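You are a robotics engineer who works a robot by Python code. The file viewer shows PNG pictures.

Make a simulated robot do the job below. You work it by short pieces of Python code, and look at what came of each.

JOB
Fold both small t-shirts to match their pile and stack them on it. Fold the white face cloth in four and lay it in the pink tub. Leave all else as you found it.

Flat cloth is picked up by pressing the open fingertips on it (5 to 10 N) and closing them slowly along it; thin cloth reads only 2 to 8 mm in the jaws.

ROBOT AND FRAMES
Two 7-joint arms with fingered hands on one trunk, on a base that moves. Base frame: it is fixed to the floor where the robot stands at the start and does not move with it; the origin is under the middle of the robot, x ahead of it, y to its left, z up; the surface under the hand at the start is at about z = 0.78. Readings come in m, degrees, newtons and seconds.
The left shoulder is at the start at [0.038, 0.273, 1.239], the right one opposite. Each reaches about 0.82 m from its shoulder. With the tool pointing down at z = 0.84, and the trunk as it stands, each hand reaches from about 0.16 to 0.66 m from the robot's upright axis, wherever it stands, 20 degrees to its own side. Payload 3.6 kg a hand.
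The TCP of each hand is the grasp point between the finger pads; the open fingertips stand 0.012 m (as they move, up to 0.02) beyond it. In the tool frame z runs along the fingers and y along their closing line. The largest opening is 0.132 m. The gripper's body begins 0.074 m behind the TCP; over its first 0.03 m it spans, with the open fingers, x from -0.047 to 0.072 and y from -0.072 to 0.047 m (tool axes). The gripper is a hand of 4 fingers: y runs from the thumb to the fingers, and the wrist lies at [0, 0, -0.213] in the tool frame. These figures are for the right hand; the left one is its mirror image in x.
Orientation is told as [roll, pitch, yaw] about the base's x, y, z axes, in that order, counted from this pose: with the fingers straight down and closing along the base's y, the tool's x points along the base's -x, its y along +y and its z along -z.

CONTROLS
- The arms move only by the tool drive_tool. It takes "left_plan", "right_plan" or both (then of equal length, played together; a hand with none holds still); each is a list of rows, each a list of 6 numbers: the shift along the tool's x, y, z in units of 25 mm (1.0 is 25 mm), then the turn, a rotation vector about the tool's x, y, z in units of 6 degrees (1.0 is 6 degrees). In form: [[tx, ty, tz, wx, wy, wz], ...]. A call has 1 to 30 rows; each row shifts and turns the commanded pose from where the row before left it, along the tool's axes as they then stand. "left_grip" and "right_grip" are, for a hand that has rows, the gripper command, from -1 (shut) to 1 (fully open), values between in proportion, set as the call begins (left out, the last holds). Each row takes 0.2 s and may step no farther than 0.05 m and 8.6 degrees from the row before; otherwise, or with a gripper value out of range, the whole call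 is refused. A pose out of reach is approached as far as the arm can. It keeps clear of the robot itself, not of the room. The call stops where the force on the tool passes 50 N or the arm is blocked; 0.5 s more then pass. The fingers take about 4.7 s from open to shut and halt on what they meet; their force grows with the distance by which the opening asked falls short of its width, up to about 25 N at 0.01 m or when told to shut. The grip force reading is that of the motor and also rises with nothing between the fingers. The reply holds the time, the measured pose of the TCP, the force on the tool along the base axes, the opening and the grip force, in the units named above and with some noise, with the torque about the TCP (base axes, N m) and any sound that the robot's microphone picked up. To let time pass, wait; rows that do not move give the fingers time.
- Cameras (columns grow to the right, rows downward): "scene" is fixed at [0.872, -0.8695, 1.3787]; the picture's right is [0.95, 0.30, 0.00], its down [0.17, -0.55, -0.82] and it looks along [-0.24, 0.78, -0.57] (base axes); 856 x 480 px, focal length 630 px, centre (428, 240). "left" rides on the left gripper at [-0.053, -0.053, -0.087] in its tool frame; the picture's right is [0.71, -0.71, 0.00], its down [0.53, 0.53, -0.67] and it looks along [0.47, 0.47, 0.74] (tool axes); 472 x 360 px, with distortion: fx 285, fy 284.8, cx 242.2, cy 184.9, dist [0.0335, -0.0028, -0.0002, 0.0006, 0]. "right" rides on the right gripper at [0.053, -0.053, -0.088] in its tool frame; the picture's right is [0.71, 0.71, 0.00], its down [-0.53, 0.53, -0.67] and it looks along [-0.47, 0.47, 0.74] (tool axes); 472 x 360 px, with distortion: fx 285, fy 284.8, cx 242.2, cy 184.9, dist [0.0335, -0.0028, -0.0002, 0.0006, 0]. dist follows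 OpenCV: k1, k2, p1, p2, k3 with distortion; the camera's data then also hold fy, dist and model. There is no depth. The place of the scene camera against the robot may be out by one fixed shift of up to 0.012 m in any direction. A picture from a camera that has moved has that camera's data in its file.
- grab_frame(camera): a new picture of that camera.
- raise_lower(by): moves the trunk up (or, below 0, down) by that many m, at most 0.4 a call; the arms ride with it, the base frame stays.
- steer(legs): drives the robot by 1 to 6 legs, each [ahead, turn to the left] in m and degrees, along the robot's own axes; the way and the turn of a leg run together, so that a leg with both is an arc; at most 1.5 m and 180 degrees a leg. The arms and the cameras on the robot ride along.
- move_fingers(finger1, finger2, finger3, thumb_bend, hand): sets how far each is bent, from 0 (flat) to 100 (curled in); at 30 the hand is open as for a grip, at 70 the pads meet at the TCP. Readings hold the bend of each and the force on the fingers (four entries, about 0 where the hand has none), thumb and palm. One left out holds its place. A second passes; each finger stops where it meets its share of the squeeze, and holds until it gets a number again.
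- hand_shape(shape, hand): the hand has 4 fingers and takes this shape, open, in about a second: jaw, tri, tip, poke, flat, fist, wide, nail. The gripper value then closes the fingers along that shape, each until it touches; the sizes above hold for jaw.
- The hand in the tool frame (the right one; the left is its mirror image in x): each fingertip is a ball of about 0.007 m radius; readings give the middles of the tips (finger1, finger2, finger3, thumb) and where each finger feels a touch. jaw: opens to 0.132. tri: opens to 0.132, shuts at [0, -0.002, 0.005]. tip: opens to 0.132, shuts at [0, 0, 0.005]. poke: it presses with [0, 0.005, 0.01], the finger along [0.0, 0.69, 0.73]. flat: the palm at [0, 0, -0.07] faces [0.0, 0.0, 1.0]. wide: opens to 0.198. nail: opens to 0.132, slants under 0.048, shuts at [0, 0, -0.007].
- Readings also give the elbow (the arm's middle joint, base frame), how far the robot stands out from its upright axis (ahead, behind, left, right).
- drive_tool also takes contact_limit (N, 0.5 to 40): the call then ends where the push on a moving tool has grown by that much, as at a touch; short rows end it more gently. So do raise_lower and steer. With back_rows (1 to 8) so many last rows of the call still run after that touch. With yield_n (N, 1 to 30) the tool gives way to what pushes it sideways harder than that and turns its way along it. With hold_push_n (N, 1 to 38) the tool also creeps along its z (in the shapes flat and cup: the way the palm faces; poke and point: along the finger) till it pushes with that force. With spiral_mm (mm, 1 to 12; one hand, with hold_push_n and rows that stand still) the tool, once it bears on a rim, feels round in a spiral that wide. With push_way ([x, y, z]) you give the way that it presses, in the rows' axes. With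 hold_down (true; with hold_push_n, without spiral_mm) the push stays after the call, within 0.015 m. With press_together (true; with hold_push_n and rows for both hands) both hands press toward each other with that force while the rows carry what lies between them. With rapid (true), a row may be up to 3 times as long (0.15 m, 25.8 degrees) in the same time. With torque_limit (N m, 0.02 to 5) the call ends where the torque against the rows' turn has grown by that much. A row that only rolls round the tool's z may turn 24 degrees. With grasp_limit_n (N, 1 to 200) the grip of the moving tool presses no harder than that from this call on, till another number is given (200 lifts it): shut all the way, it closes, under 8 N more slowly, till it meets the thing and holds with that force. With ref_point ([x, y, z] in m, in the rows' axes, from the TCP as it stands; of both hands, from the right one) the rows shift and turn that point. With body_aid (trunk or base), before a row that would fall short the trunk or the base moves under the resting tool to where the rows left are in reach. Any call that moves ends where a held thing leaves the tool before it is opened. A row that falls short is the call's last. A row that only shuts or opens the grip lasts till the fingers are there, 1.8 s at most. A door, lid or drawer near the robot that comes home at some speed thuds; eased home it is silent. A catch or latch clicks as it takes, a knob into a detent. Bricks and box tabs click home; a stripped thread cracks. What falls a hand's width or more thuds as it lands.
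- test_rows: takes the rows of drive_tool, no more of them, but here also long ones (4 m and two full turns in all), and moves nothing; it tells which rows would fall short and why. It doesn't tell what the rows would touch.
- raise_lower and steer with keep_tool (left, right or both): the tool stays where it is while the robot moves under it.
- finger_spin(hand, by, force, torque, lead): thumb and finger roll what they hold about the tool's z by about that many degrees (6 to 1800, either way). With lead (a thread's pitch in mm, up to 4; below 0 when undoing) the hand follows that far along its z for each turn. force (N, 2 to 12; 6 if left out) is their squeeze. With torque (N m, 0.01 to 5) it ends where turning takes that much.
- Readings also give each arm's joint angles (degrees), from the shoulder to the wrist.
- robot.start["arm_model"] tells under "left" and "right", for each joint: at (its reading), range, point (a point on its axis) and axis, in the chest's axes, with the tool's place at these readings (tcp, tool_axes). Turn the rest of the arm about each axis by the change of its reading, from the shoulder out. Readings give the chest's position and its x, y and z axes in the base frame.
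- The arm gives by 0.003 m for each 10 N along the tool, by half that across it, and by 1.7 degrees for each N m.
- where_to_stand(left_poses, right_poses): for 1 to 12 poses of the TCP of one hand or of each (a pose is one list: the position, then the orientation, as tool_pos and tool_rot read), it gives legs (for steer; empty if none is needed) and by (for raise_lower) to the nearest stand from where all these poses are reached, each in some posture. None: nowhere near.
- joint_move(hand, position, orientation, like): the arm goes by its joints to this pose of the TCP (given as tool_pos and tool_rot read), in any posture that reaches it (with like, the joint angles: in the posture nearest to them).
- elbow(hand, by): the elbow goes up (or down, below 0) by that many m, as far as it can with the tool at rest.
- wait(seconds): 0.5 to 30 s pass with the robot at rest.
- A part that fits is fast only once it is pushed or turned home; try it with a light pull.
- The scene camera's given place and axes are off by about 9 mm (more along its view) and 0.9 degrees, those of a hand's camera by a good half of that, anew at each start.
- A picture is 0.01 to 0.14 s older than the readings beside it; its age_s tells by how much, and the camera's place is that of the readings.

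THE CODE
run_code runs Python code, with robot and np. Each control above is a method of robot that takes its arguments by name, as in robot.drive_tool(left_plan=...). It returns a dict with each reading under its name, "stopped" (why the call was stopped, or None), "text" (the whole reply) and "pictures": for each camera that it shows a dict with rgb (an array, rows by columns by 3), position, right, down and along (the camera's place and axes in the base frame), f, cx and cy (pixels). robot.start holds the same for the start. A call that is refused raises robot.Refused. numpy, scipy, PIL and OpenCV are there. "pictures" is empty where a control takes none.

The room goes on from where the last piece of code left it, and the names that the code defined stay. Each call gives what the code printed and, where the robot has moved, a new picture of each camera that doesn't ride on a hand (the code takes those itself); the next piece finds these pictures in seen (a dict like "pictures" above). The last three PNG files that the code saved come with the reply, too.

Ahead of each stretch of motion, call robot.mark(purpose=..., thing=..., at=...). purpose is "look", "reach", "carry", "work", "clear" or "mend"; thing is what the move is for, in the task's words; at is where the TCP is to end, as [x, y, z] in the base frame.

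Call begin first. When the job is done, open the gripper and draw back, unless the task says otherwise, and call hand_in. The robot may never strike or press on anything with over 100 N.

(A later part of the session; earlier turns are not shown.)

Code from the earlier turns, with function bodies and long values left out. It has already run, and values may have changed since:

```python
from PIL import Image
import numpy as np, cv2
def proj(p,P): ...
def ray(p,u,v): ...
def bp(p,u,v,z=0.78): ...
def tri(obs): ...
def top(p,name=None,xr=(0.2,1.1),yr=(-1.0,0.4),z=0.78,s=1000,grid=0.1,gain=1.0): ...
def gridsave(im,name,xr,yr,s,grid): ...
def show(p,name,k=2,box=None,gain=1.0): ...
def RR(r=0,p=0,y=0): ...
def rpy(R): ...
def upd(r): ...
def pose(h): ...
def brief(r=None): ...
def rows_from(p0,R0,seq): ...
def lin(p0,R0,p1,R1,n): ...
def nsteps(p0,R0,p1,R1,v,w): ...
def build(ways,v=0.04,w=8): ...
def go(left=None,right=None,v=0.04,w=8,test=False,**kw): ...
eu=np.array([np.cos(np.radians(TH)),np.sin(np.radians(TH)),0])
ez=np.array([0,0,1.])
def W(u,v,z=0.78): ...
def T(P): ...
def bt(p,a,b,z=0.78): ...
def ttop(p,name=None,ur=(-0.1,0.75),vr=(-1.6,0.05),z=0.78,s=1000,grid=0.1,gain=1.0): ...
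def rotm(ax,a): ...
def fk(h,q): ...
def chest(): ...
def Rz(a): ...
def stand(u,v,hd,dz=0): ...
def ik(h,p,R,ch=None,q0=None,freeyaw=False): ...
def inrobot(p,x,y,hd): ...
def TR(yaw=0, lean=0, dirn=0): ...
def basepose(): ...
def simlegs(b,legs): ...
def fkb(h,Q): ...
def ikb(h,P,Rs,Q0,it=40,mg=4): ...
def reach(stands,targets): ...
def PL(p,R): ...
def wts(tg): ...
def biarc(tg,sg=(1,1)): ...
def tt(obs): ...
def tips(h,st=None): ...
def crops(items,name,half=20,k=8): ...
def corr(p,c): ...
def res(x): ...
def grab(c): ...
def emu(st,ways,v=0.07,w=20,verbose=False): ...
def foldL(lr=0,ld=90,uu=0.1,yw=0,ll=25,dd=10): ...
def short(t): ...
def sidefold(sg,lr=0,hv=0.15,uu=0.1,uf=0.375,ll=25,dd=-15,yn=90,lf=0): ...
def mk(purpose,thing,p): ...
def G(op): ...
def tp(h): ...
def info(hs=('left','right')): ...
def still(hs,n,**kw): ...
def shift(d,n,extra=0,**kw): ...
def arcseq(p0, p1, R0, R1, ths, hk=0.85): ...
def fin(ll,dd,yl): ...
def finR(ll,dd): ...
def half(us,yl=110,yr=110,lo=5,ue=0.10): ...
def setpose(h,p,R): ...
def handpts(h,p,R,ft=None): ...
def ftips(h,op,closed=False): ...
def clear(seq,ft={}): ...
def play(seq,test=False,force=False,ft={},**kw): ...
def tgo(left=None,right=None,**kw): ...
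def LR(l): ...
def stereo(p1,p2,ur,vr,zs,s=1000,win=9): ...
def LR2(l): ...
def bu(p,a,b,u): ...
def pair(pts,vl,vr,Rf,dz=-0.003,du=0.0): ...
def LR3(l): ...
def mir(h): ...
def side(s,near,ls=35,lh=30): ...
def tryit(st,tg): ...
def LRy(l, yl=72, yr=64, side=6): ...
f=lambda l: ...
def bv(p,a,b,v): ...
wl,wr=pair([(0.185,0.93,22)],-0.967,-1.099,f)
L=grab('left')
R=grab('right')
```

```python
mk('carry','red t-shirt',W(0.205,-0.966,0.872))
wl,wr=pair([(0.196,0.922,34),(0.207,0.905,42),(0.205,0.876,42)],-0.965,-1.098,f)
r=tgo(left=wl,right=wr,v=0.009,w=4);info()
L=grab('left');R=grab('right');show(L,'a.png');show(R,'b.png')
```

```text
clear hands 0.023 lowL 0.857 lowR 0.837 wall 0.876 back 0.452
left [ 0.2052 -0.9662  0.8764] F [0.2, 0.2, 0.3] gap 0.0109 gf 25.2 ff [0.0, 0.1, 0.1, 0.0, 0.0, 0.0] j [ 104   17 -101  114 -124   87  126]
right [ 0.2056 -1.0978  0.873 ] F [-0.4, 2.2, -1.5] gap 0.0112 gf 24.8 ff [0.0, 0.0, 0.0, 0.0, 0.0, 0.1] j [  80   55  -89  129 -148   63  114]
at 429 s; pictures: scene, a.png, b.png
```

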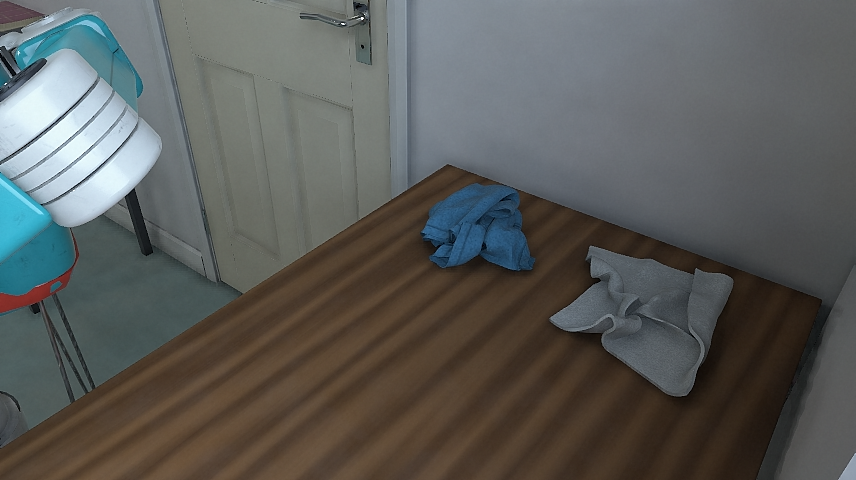

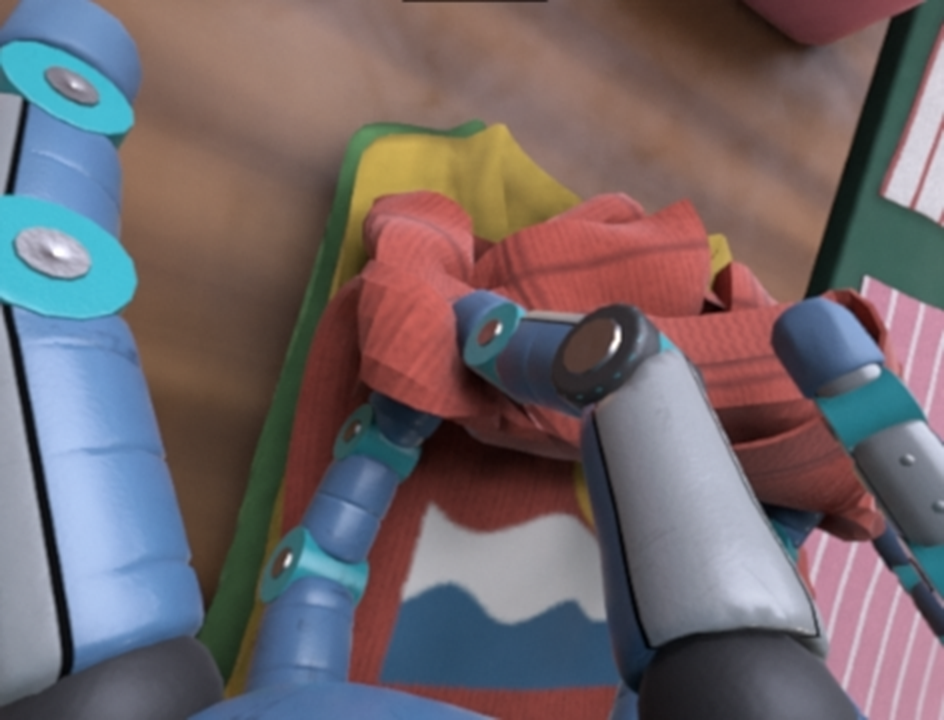

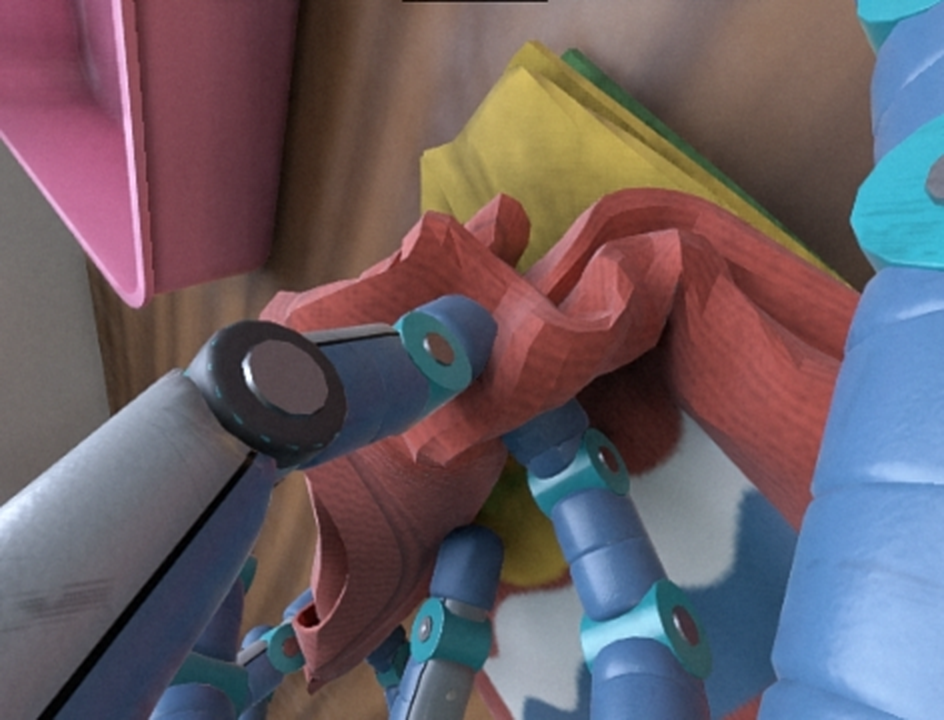

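```python
wl,wr=pair([(0.199,0.903,34)],-0.965,-1.098,f)
r=tgo(left=wl,right=wr,v=0.01,w=4)
mk('clear','red t-shirt',W(0.2,-0.93,0.97))
r=still(['left','right'],5,left_grip=G(0.05),right_grip=G(0.05));info()
r=tgo(left=[(W(0.20,-0.955,0.93),f(26)[0]),(W(0.22,-0.90,0.97),TR(85,10,-30))],right=[(W(0.20,-1.108,0.928),f(26)[1]),(W(0.20,-1.13,0.97),TR(85,10,30))],v=0.02,w=6,ft={h:ftips(h,0.05) for h in ['left','right']});info()
L=grab('left');R=grab('right');show(L,'a.png');show(R,'b.png')
ttop(L,'c.png',ur=(-0.05,0.35),vr=(-1.2,-0.88),z=0.84,s=3000,gain=1.2,grid=0.025)
```

```text
clear hands 0.022 lowL 0.862 lowR 0.841 wall 0.876 back 0.456
left [ 0.1986 -0.9644  0.903 ] F [0.0, 0.2, 0.3] gap 0.0515 gf 0.0 ff [0.0, 0.0, 0.0, 0.0, 0.0, 0.0] j [ 106   22  -95  115 -116   83  120]
right [ 0.1991 -1.0988  0.8994] F [-0.5, 1.7, -1.5] gap 0.0486 gf 0.1 ff [0.1, 0.0, 0.1, 0.1, 0.0, 0.1] j [  88   57  -89  128 -129   61  108]
clear hands 0.014 lowL 0.878 lowR 0.875 wall 0.799 back 0.398
left [ 0.2199 -0.9     0.9699] F [-0.4, 0.1, 0.4] gap 0.0515 gf 0.0 ff [0.0, 0.1, 0.1, 0.0, 0.1, 0.0] j [102  45 -82 113 -86  78 102]
right [ 0.2002 -1.1296  0.9701] F [0.1, 0.4, -0.1] gap 0.0486 gf 0.0 ff [0.1, 0.0, 0.0, 0.0, 0.1, 0.0] j [100  57 -86 108 -79  72  58]
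at 434 s; pictures: scene, a.png, b.png, c.png
```

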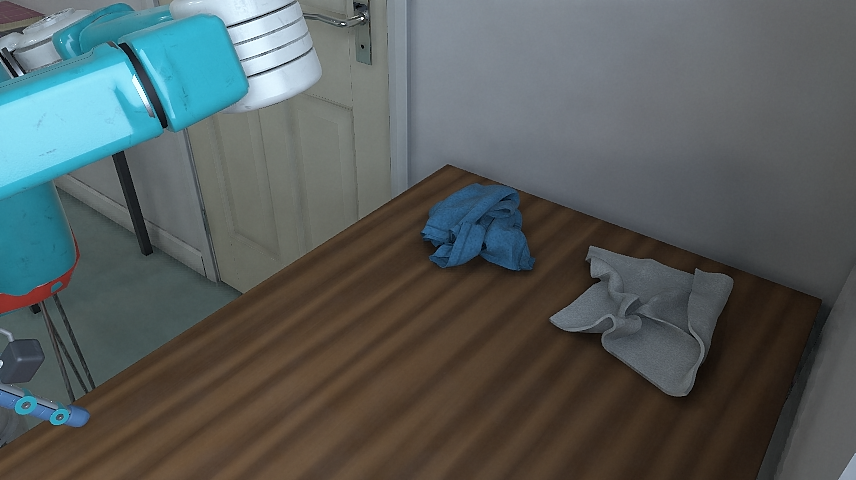

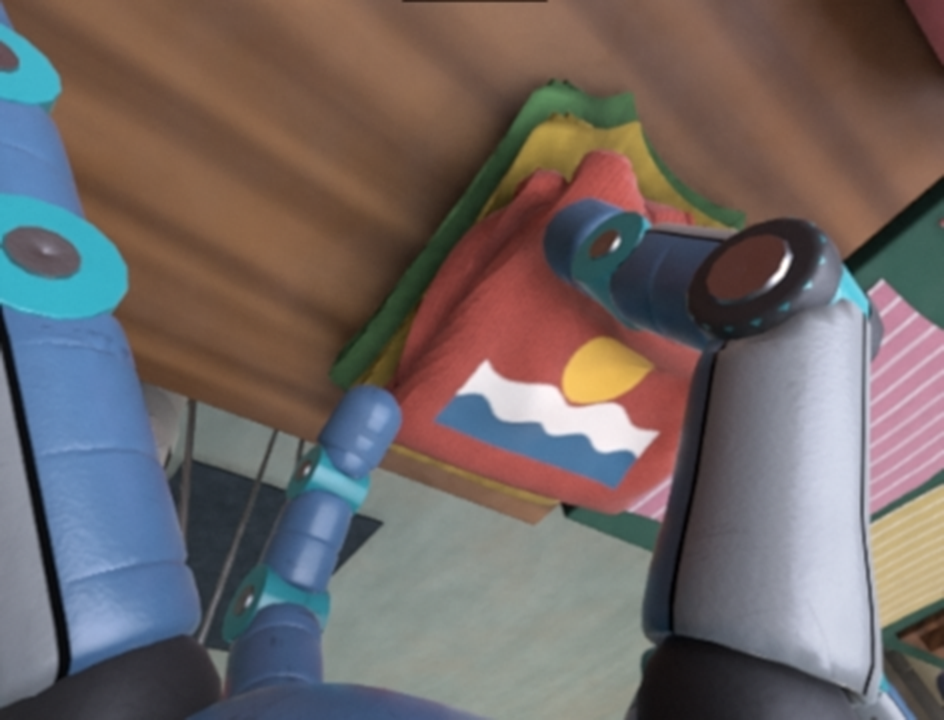

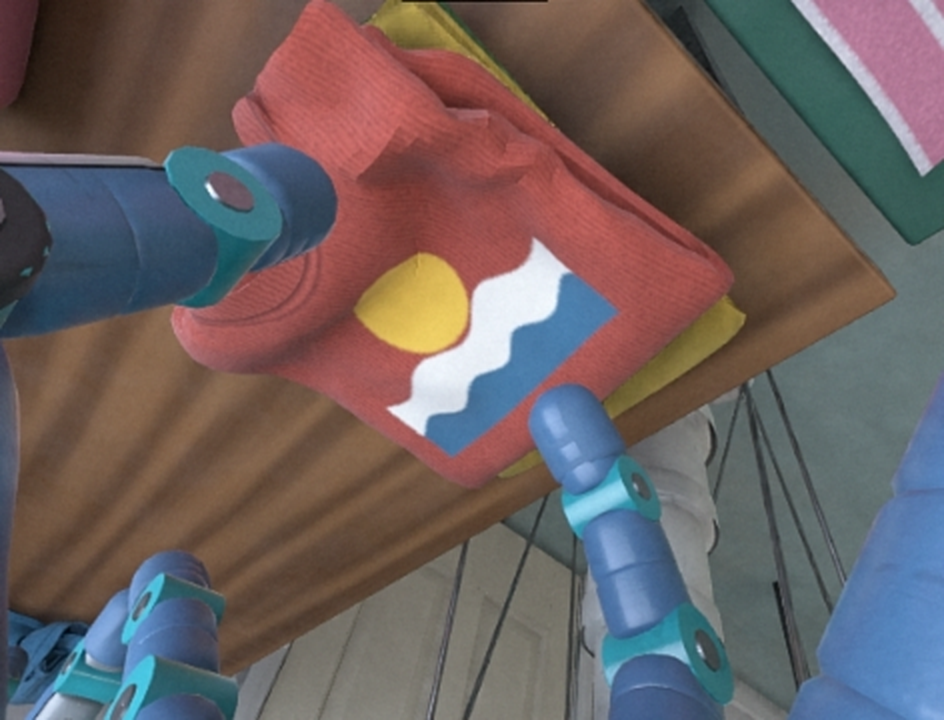

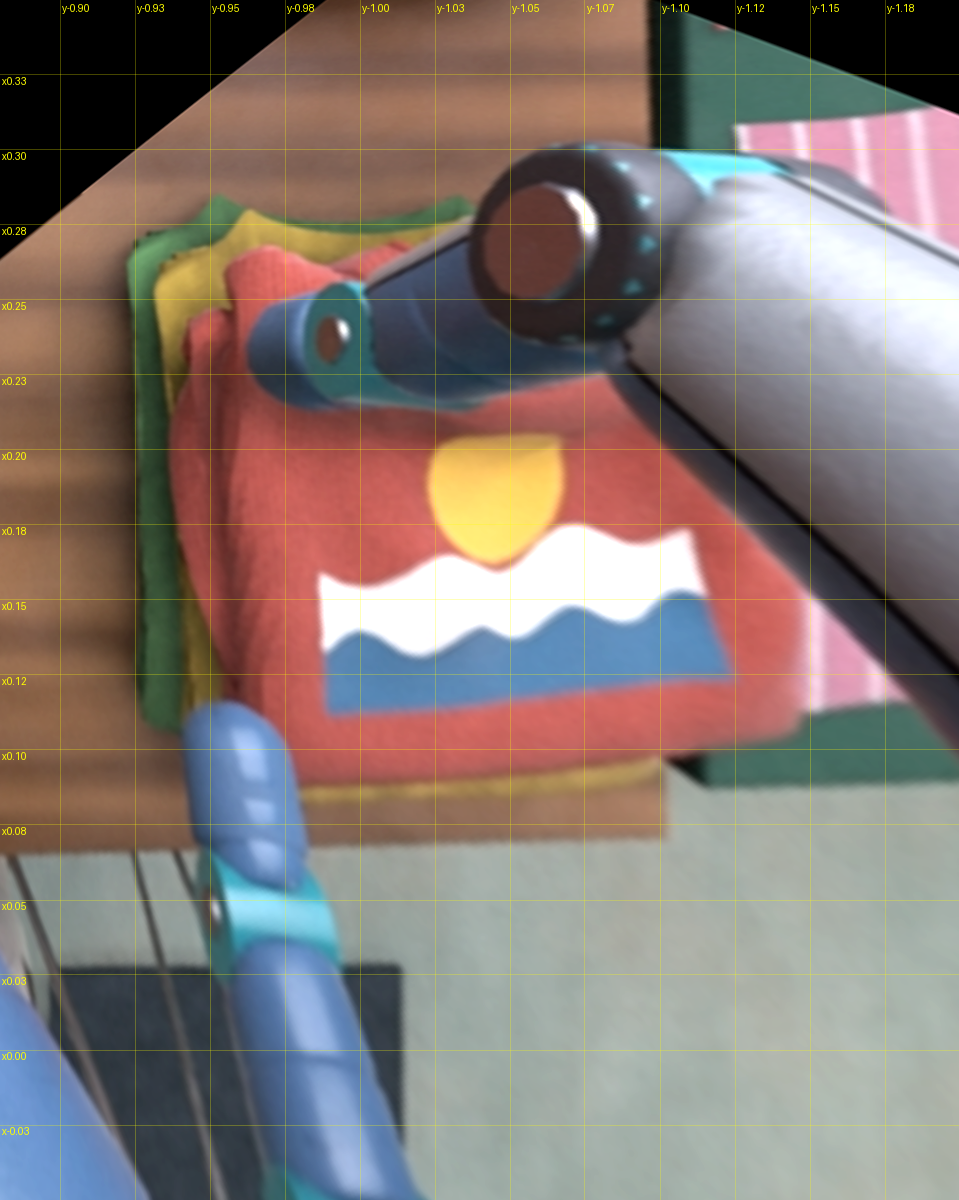

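```python
def t2(a,b,P=None,Q=None):
    X,e=tri([(P or L,a[0]/2,a[1]/2),(Q or R,b[0]/2,b[1]/2)]);return T(X).round(3),round(float(np.abs(e).max()),1)
print('print near-left',t2((438,422),(452,456)),'near-right',t2((616,487),(616,313)),'far-left',t2((485,361),(388,408)),'far-right',t2((658,432),(533,238)))
print('sun bottom',t2((592,403),(462,328)))
print('red near-right',t2((625,510),(728,285)),'red near-left',t2((395,440),(480,487)))
print('yellow near-right',t2((556,505),(745,320)))
print('left neck',t2((618,155),(176,320)))
ttop(R,'b.png',ur=(-0.02,0.33),vr=(-1.2,-0.88),z=0.85,s=3000,gain=1.2,grid=0.025)
```

```text
print near-left (array([ 0.12 , -0.984,  0.853]), 0.8) near-right (array([ 0.134, -1.105,  0.857]), 2.6) far-left (array([ 0.161, -0.982,  0.849]), 0.7) far-right (array([ 0.174, -1.101,  0.848]), 2.2)
sun bottom (array([ 0.168, -1.049,  0.849]), 2.8)
red near-right (array([ 0.114, -1.139,  0.849]), 4.8) red near-left (array([ 0.095, -0.975,  0.851]), 2.1)
yellow near-right (array([ 0.075, -1.126,  0.82 ]), 2.0)
left neck (array([ 0.264, -0.957,  0.856]), 2.9)
at 434 s; pictures: b.png
```

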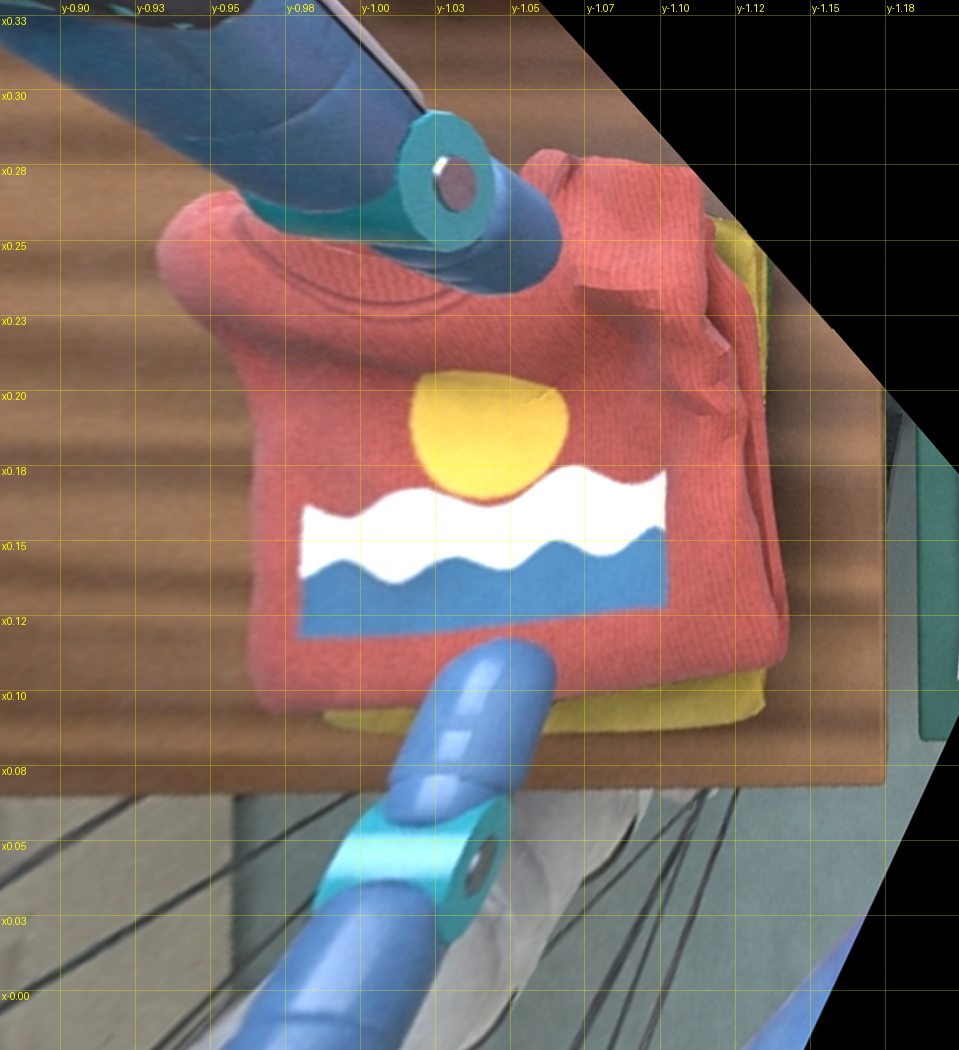

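```python
mk('look','red t-shirt',W(0.355,-0.85,0.86))
Rl=TR(98,0,0);pl=W(0.355,-0.85,0.86)
def campose(h,p,R_):
    c=grab(h);p0,R0=pose(h);M=R_@R0.T;c2=dict(c);c2['position']=p+M@(np.array(c['position'])-p0)
    for k in ['right','down','along']: c2[k]=M@np.array(c[k])
    return c2
c2=campose('left',pl,Rl)
print([np.round(proj(c2,W(*x))*2) for x in [(0.26,-0.95,0.83),(0.26,-1.03,0.83),(0.26,-1.12,0.83),(0.1,-0.96,0.83)]])
r=tgo(left=[(W(0.30,-0.86,0.93),TR(93,3,-30)),(pl,Rl)],v=0.03,left_grip=G(0.075),ft={'left':ftips('left',0.075),'right':ftips('right',0.05)});info()
L=grab('left');show(L,'a.png',k=3.5,gain=1.4)
```

```text
[array([431., 569.]), array([541., 638.]), array([630., 695.]), array([206., 675.])]
clear hands 0.034 lowL 0.848 lowR 0.953 wall 0.749 back 0.262
left [ 0.356  -0.8497  0.8604] F [-0.3, 0.2, 0.5] gap 0.0746 gf 0.1 ff [0.1, 0.0, 0.1, 0.0, 0.0, 0.0] j [ 88  43 -87  82 -84  76  81]
right [ 0.1999 -1.1301  0.9703] F [-0.2, 0.5, -0.4] gap 0.0486 gf 0.0 ff [0.1, 0.0, 0.1, 0.1, 0.0, 0.0] j [100  57 -86 108 -79  72  58]
at 436 s; pictures: scene, a.png
```

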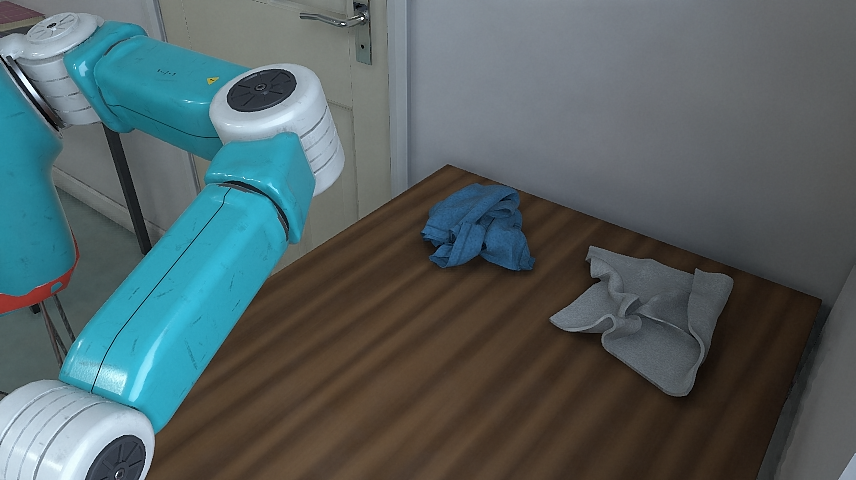

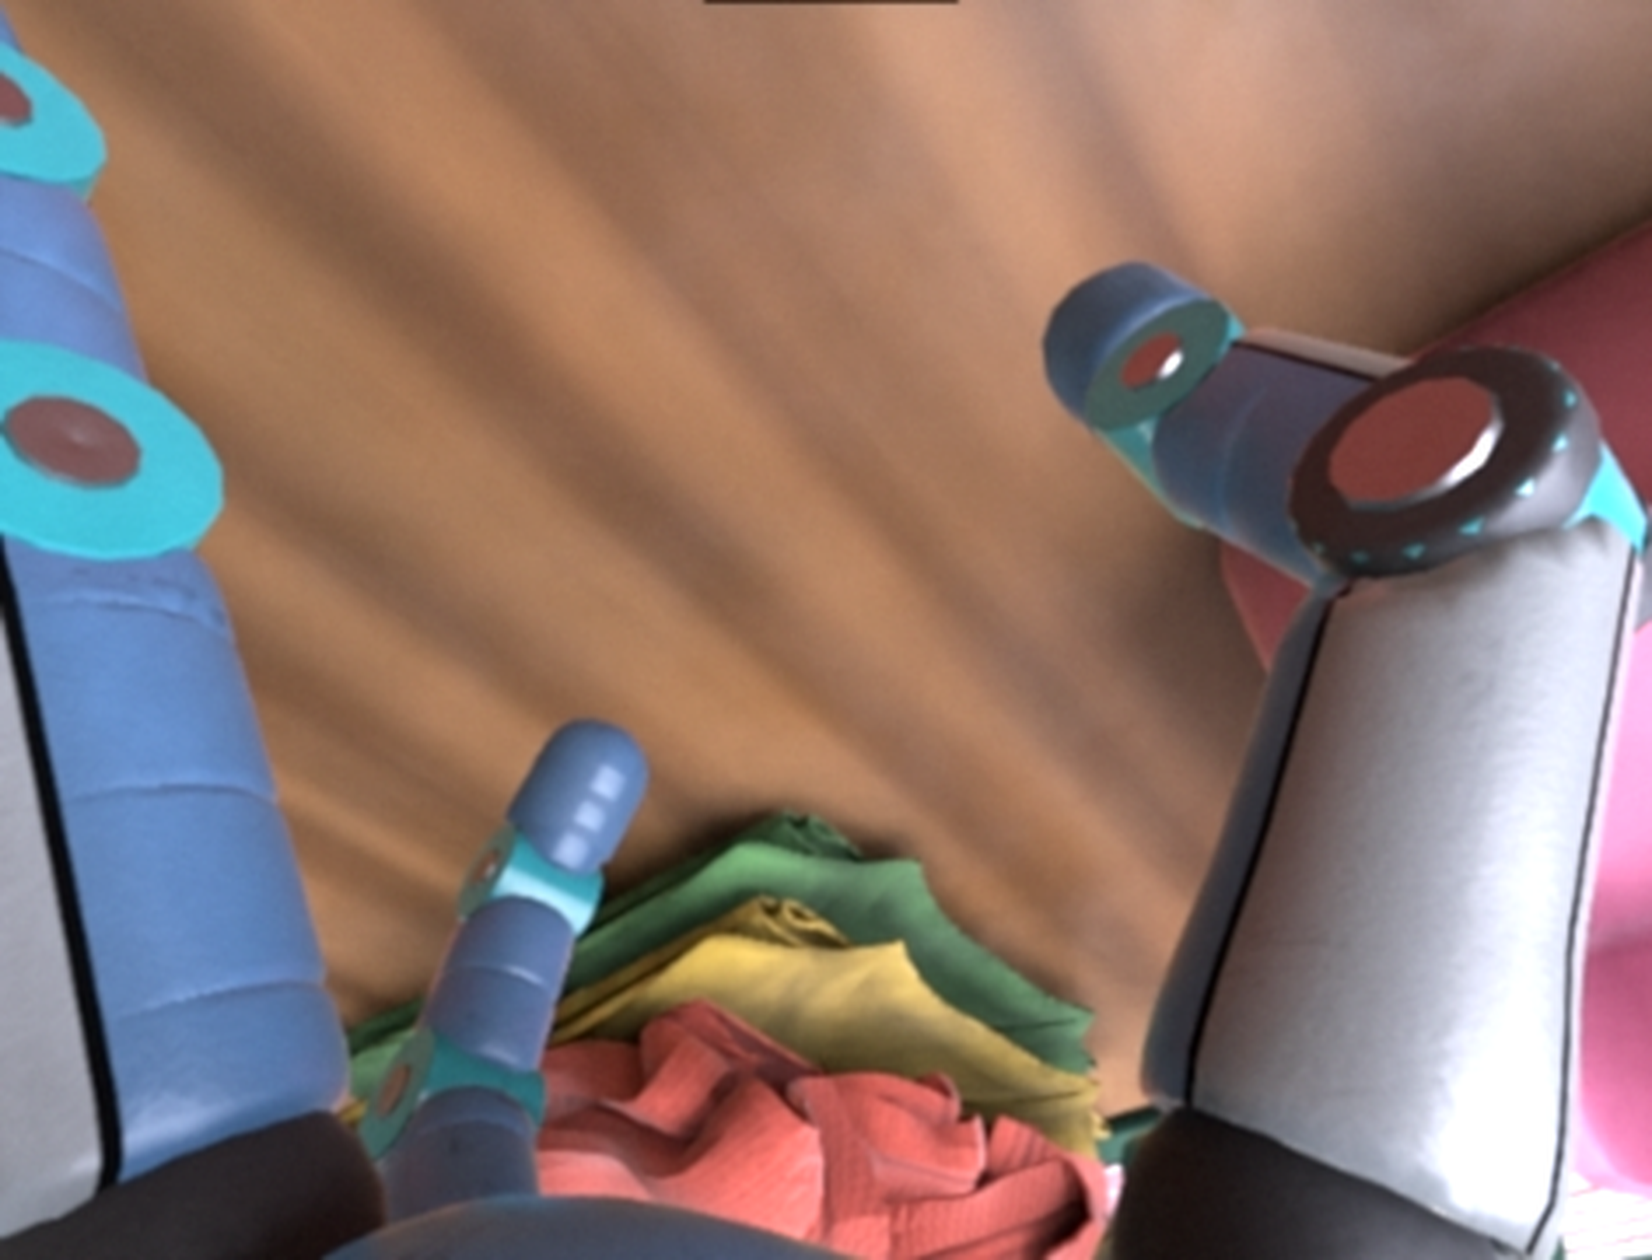

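```python
ims=[grab('left')['rgb'].astype(float) for _ in range(4)]
La=dict(L);La['rgb']=np.mean(ims,0).astype(np.uint8)
I=Image.fromarray(np.clip(La['rgb']*1.3,0,255).astype(np.uint8)).crop((130,220,340,360)).rotate(180).resize((1470,980),Image.BICUBIC);I.save('a.png')
for nm,(a,b) in dict(hemL=(700,1005),hemM=(800,1070),hemM2=(945,1078),neckL=(820,1140),yelneck=(900,945),yelsh=(700,945)).items():
    print(nm,[bt(L,a/3.5,b/3.5,z) for z in (0.82,0.84,0.86)])
```

```text
hemL [array([ 0.2343, -0.9584,  0.82  ]), array([ 0.261 , -0.9325,  0.84  ]), array([ 0.2876, -0.9065,  0.86  ])]
hemM [array([ 0.2325, -1.0009,  0.82  ]), array([ 0.2594, -0.9683,  0.84  ]), array([ 0.2864, -0.9357,  0.86  ])]
hemM2 [array([ 0.2616, -1.0288,  0.82  ]), array([ 0.284 , -0.9918,  0.84  ]), array([ 0.3063, -0.9548,  0.86  ])]
neckL [array([ 0.2091, -1.0399,  0.82  ]), array([ 0.2397, -1.0012,  0.84  ]), array([ 0.2703, -0.9624,  0.86  ])]
yelneck [array([ 0.29  , -0.9663,  0.82  ]), array([ 0.3079, -0.9391,  0.84  ]), array([ 0.3258, -0.9119,  0.86  ])]
yelsh [array([ 0.2529, -0.9381,  0.82  ]), array([ 0.2766, -0.9154,  0.84  ]), array([ 0.3003, -0.8926,  0.86  ])]
at 436 s; pictures: a.png
```

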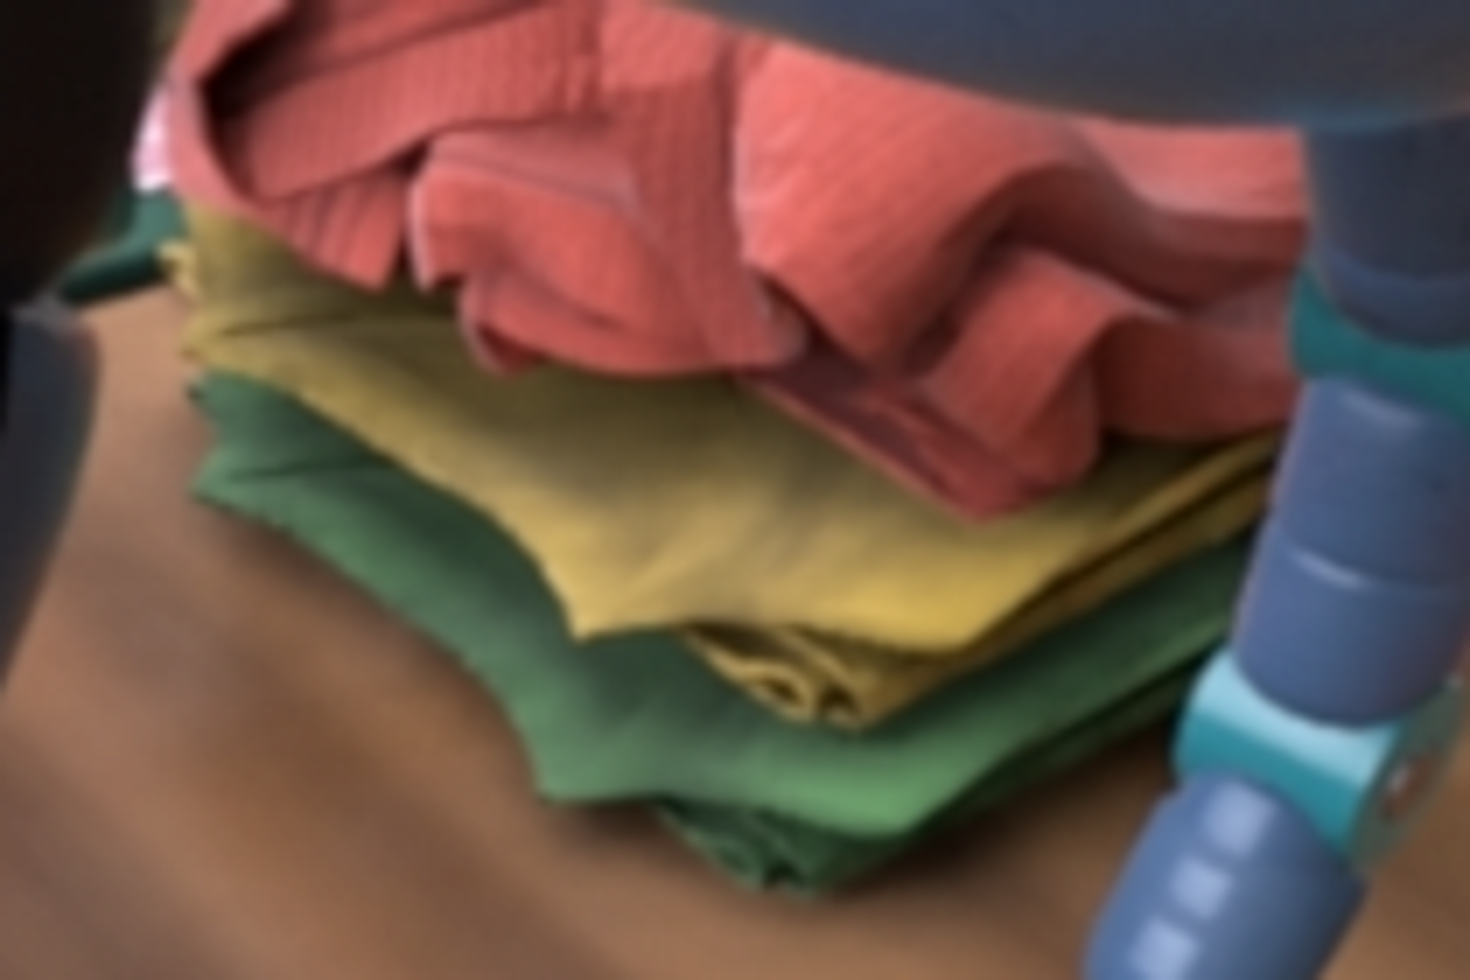

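```python
mk('mend','red t-shirt',W(0.115,-1.06,0.845))
r=tgo(left=[(W(0.33,-0.78,0.96),TR(100,3,0))],right=[(W(0.21,-1.115,0.95),TR(88,28,0))],v=0.03,w=6,left_grip=G(0.03),right_grip=G(0.04))
r=upd(robot.steer(legs=[[-0.145,0]]));print(r['stopped'],basepose());info()
Rc=TR(93,52,3)
r=tgo(right=[(W(0.075,-1.058,0.885),Rc)],v=0.02,w=6);info(['right'])
R=grab('right');show(R,'a.png')
ttop(R,'b.png',ur=(-0.02,0.33),vr=(-1.2,-0.88),z=0.842,s=3000,gain=1.2,grid=0.025)
L=grab('left');show(L,'c.png')
```

```text
clear hands 0.181 lowL 0.854 lowR 0.923 wall 0.683 back 0.264
None [ -0.33737832  -0.81010908 -17.3       ]
left [ 0.19   -0.7374  0.9605] F [0.1, 0.6, 0.4] gap 0.0298 gf 0.0 ff [0.0, 0.1, 0.0, 0.0, 0.0, 0.0] j [ 96  60 -85 102 -80  82  87]
right [ 0.0708 -1.071   0.9501] F [-0.9, 1.5, -1.3] gap 0.04 gf 0.1 ff [0.0, 0.1, 0.0, 0.1, 0.0, 0.0] j [  99   57  -89  122 -109   65   78]
clear hands 0.183 lowL 0.946 lowR 0.854 wall 0.638 back 0.435
right [ 0.0747 -1.0577  0.8853] F [-0.8, 3.0, -2.0] gap 0.04 gf 0.0 ff [0.0, 0.1, 0.0, 0.0, 0.0, 0.0] j [  82   53  -95  132 -162   68   98]
at 441 s; pictures: scene, a.png, b.png, c.png
```

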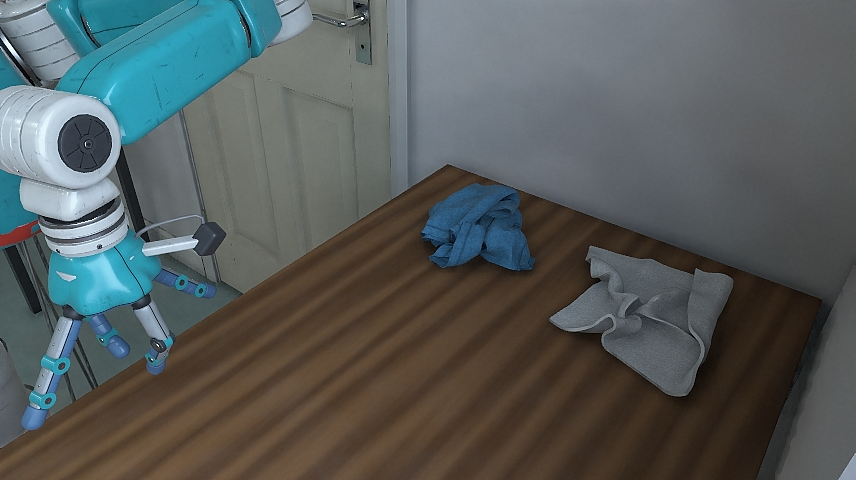

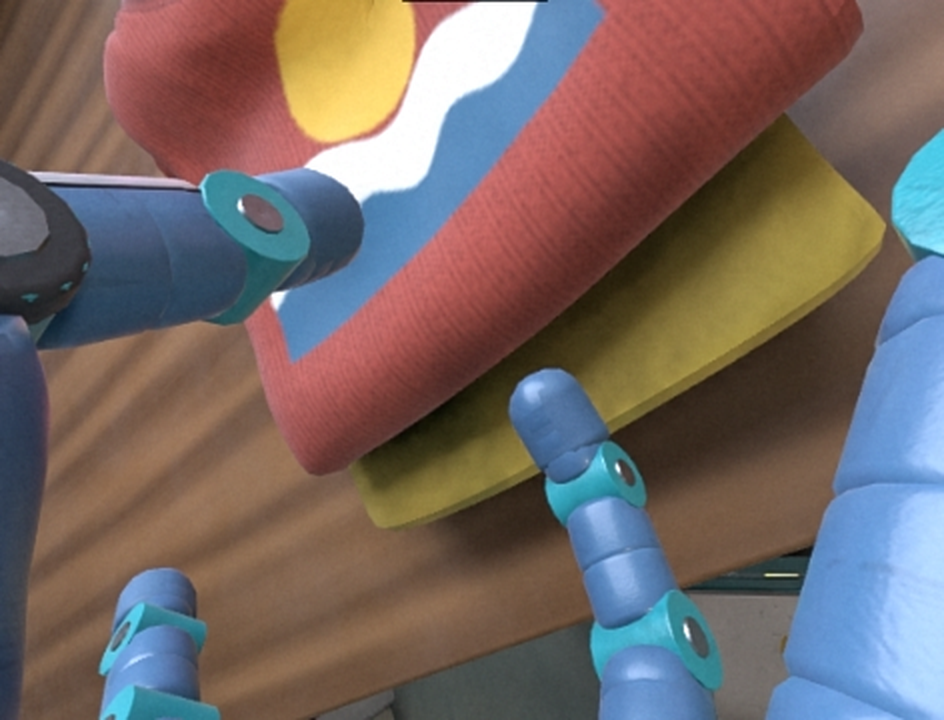

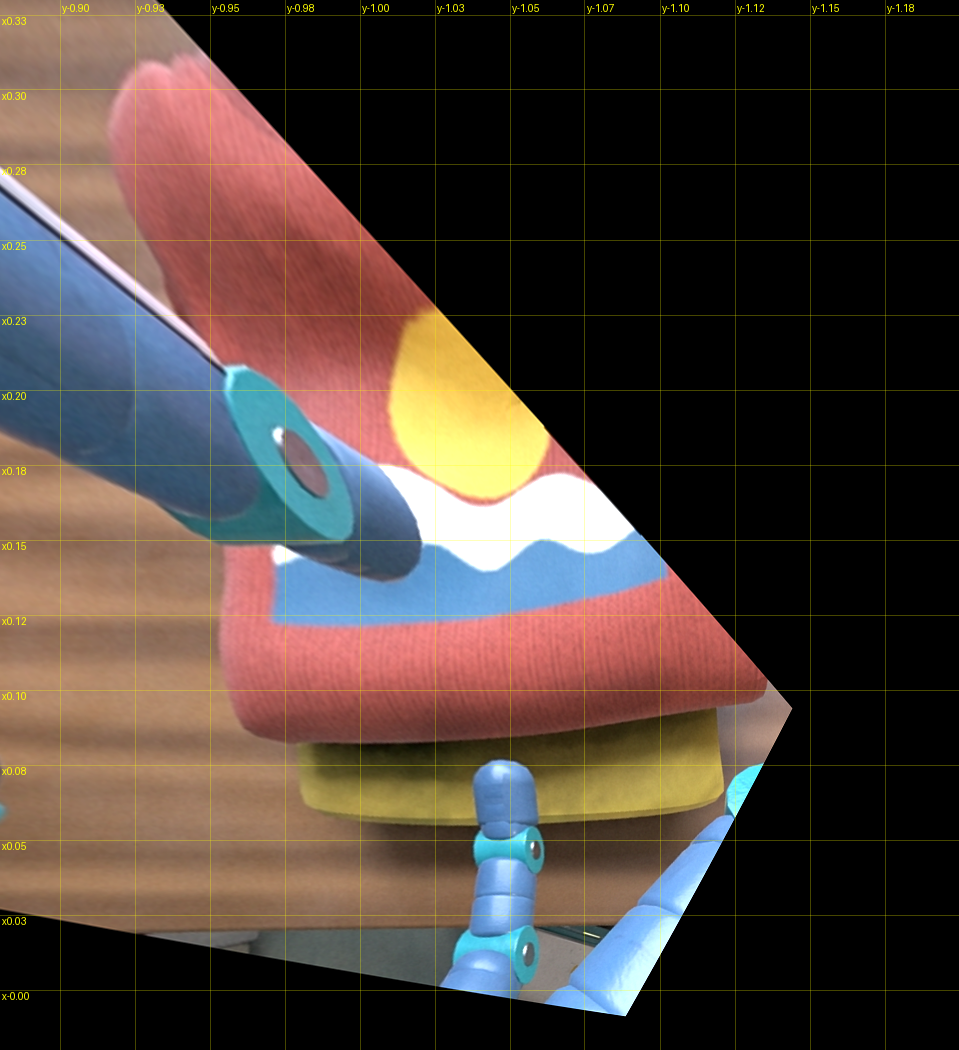

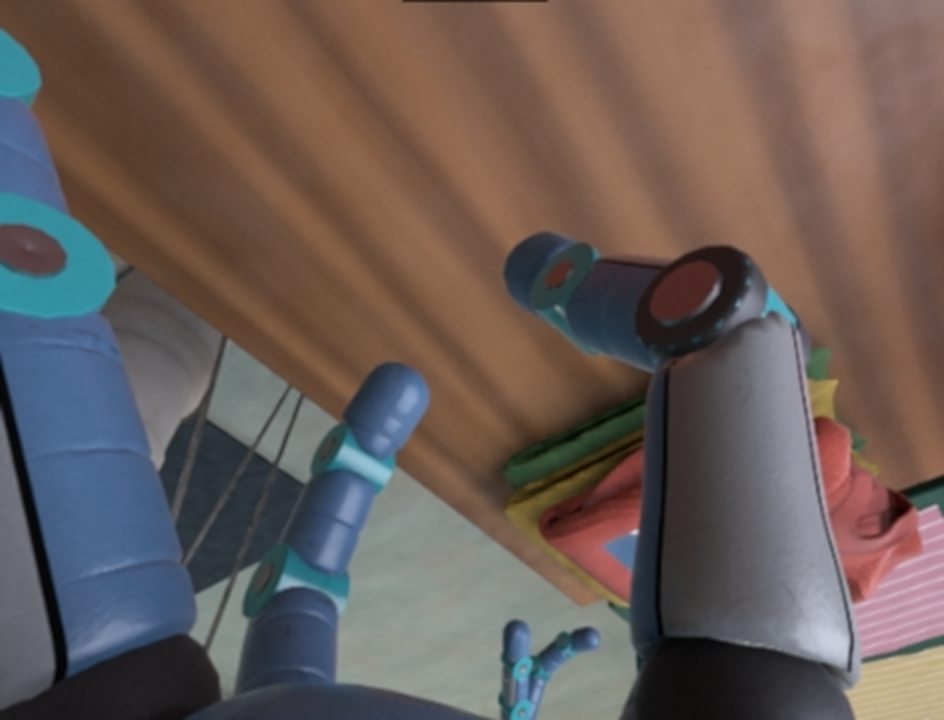

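```python
r=tgo(right=[(W(0.09,-1.058,0.858),Rc),(W(0.116,-1.058,0.856),Rc)],v=[0.014,0.008]);info(['right'])
R=grab('right');show(R,'a.png',k=1.5)
r=shift({'right':-0.008*eu-0.012*ez},6,extra=3,right_grip=-1);info(['right'])
R=grab('right');show(R,'b.png',k=1.5)
r=tgo(right=[(W(0.10,-1.056,0.854),Rc),(W(0.074,-1.048,0.853),TR(89,52,-1))],v=0.008);info(['right'])
R=grab('right');show(R,'c.png')
L=grab('left');show(L,'d.png',k=4,box=(230,150,472,330),gain=1.3)
```

```text
clear hands 0.183 lowL 0.946 lowR 0.825 wall 0.639 back 0.435
Traceback (most recent call last):
  File "code139", line 1, in <module>
    r=tgo(right=[(W(0.09,-1.058,0.858),Rc),(W(0.116,-1.058,0.856),Rc)],v=[0.014,0.008]);info(['right'])
  File "code53", line 44, in tgo
    if 'every row' not in t['text']: raise Exception(t['text'])
                                     ^^^^^^^^^^^^^^^^^^^^^^^^^^
Exception: right hand would fall short: row 3 (row 3: joint 5 at its end (1 is at the shoulder); short by 0.008 m and 0.0 degrees; another posture of the arm reaches the last pose; with body_aid the robot looks for a place from which the rows are in reach)
right fingertips at the last pose, as now bent (base frame): [[0.286, -0.911, 0.86], [0.306, -0.821, 0.832], [0.339, -0.731, 0.862], [0.337, -0.831, 0.874]]
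at 441 s; pictures: scene
```

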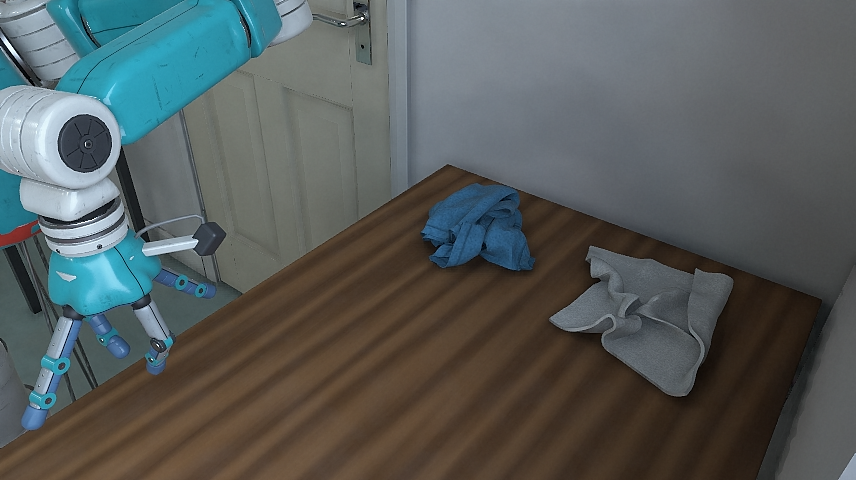

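```python
for ln,dn in [(48,5),(46,8),(44,8),(40,8)]:
    Rc=TR(90+dn*0.6,ln,dn)
    t=go(right=[(W(0.09,-1.058,0.857),Rc),(W(0.117,-1.058,0.855),Rc),(W(0.109,-1.058,0.842),Rc),(W(0.074,-1.048,0.853),Rc)],v=0.012,test=True)
    if 'every row' in t['text']: break
print(ln,dn)
```

```text
clear hands 0.182 lowL 0.946 lowR 0.812 wall 0.639 back 0.435
every row is in reach
right fingertips at the last pose, as now bent (base frame): [[0.251, -0.888, 0.854], [0.269, -0.797, 0.83], [0.302, -0.707, 0.862], [0.302, -0.808, 0.869]]
48 5
at 441 s; pictures: scene
```

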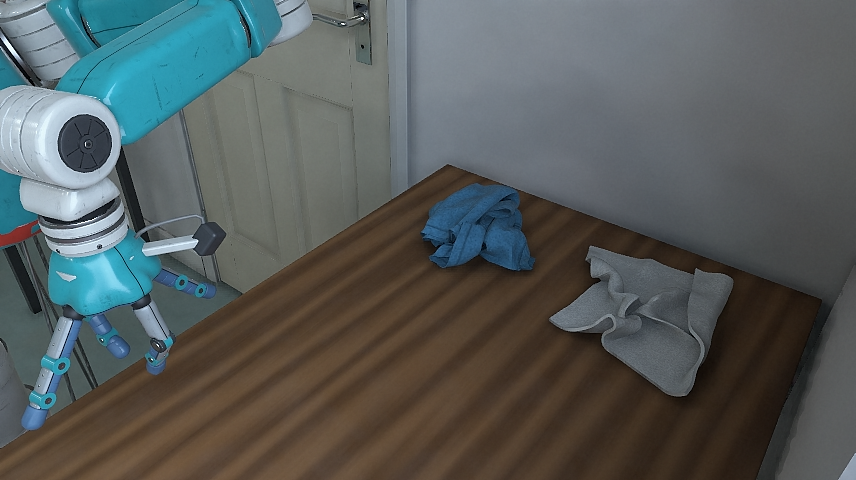

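```python
r=tgo(right=[(W(0.09,-1.058,0.858),Rc),(W(0.117,-1.058,0.856),Rc)],v=[0.014,0.008]);info(['right'])
R=grab('right');show(R,'a.png',k=1.5)
r=shift({'right':-0.008*eu-0.011*ez},6,extra=3,right_grip=-1);info(['right'])
R=grab('right');show(R,'b.png',k=1.5)
L=grab('left');show(L,'d.png',k=4,box=(230,150,472,330),gain=1.3)
```

```text
clear hands 0.182 lowL 0.946 lowR 0.826 wall 0.639 back 0.435
right [ 0.1169 -1.0575  0.8555] F [-0.9, 2.6, -2.0] gap 0.04 gf 0.1 ff [0.0, 0.1, 0.1, 0.0, 0.0, 0.0] j [  82   50  -95  120 -157   58   95]
right [ 0.1082 -1.0583  0.8442] F [-1.1, 3.1, -2.2] gap 0.0 gf 25.4 ff [0.0, 0.0, 0.1, 0.0, 0.0, 0.0] j [  80   50  -96  121 -160   59   96]
at 447 s; pictures: scene, a.png, b.png, d.png
```

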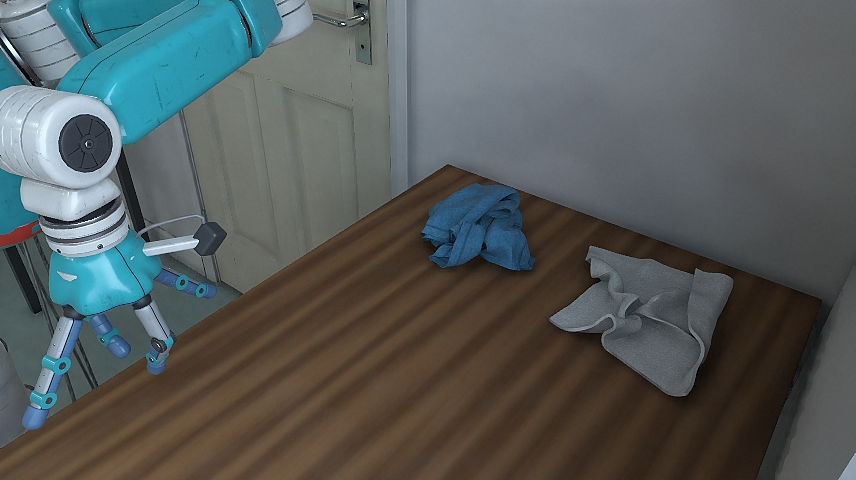

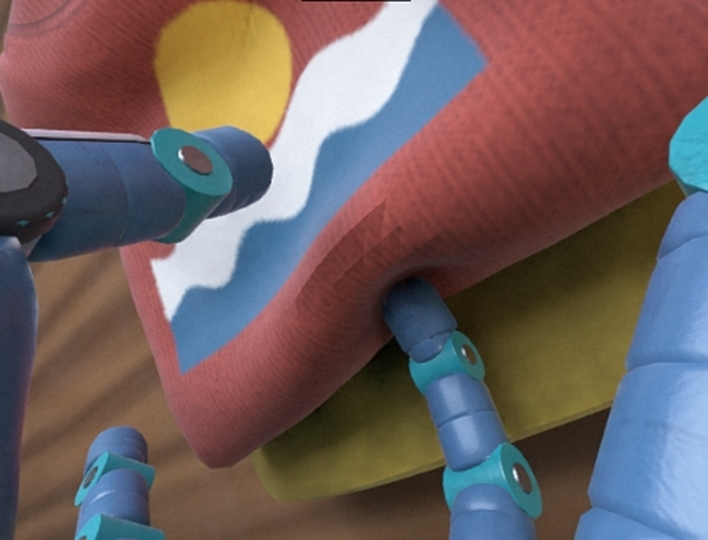

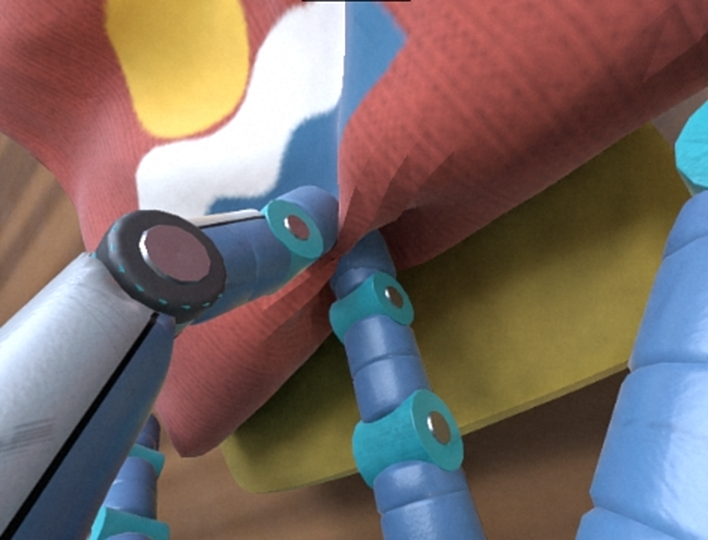

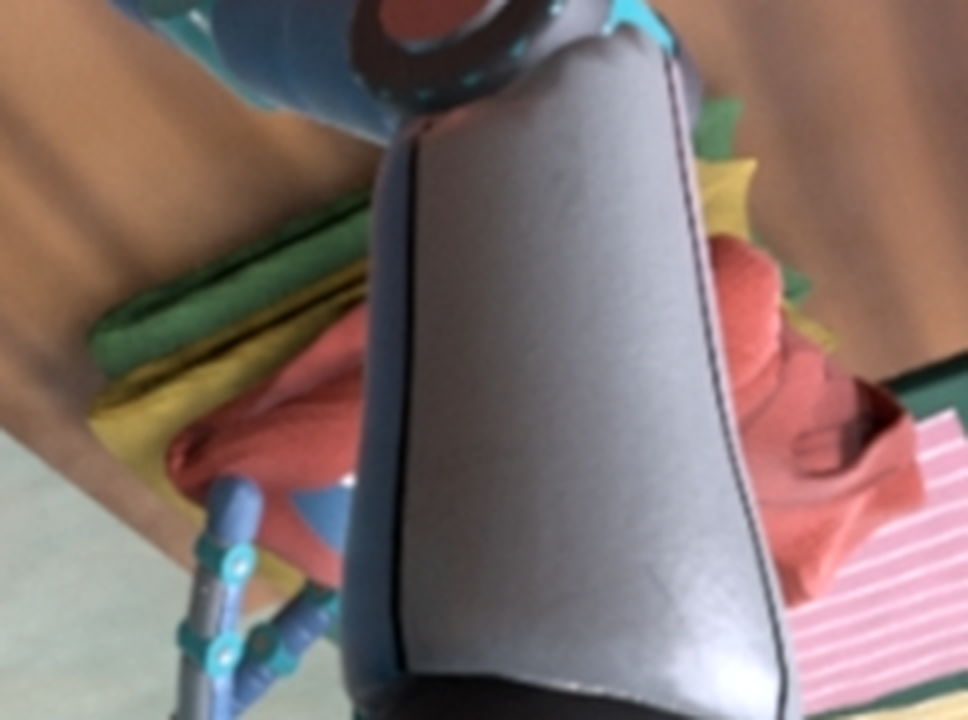

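```python
r=tgo(right=[(W(0.098,-1.056,0.856),Rc),(W(0.066,-1.048,0.856),Rz(-3)@Rc)],v=0.008);info(['right'])
R=grab('right');show(R,'a.png',k=1.5)
ttop(R,'b.png',ur=(-0.02,0.33),vr=(-1.2,-0.88),z=0.845,s=3000,gain=1.2,grid=0.025)
L=grab('left');show(L,'d.png',k=4,box=(230,150,472,330),gain=1.3)
```

```text
clear hands 0.192 lowL 0.946 lowR 0.823 wall 0.640 back 0.435
right [ 0.0662 -1.0483  0.8568] F [-0.8, 2.4, -2.3] gap 0.0 gf 25.1 ff [0.1, 0.0, 0.1, 0.0, 0.0, 0.0] j [  79   50  -95  130 -160   70  100]
at 449 s; pictures: scene, a.png, b.png, d.png
```

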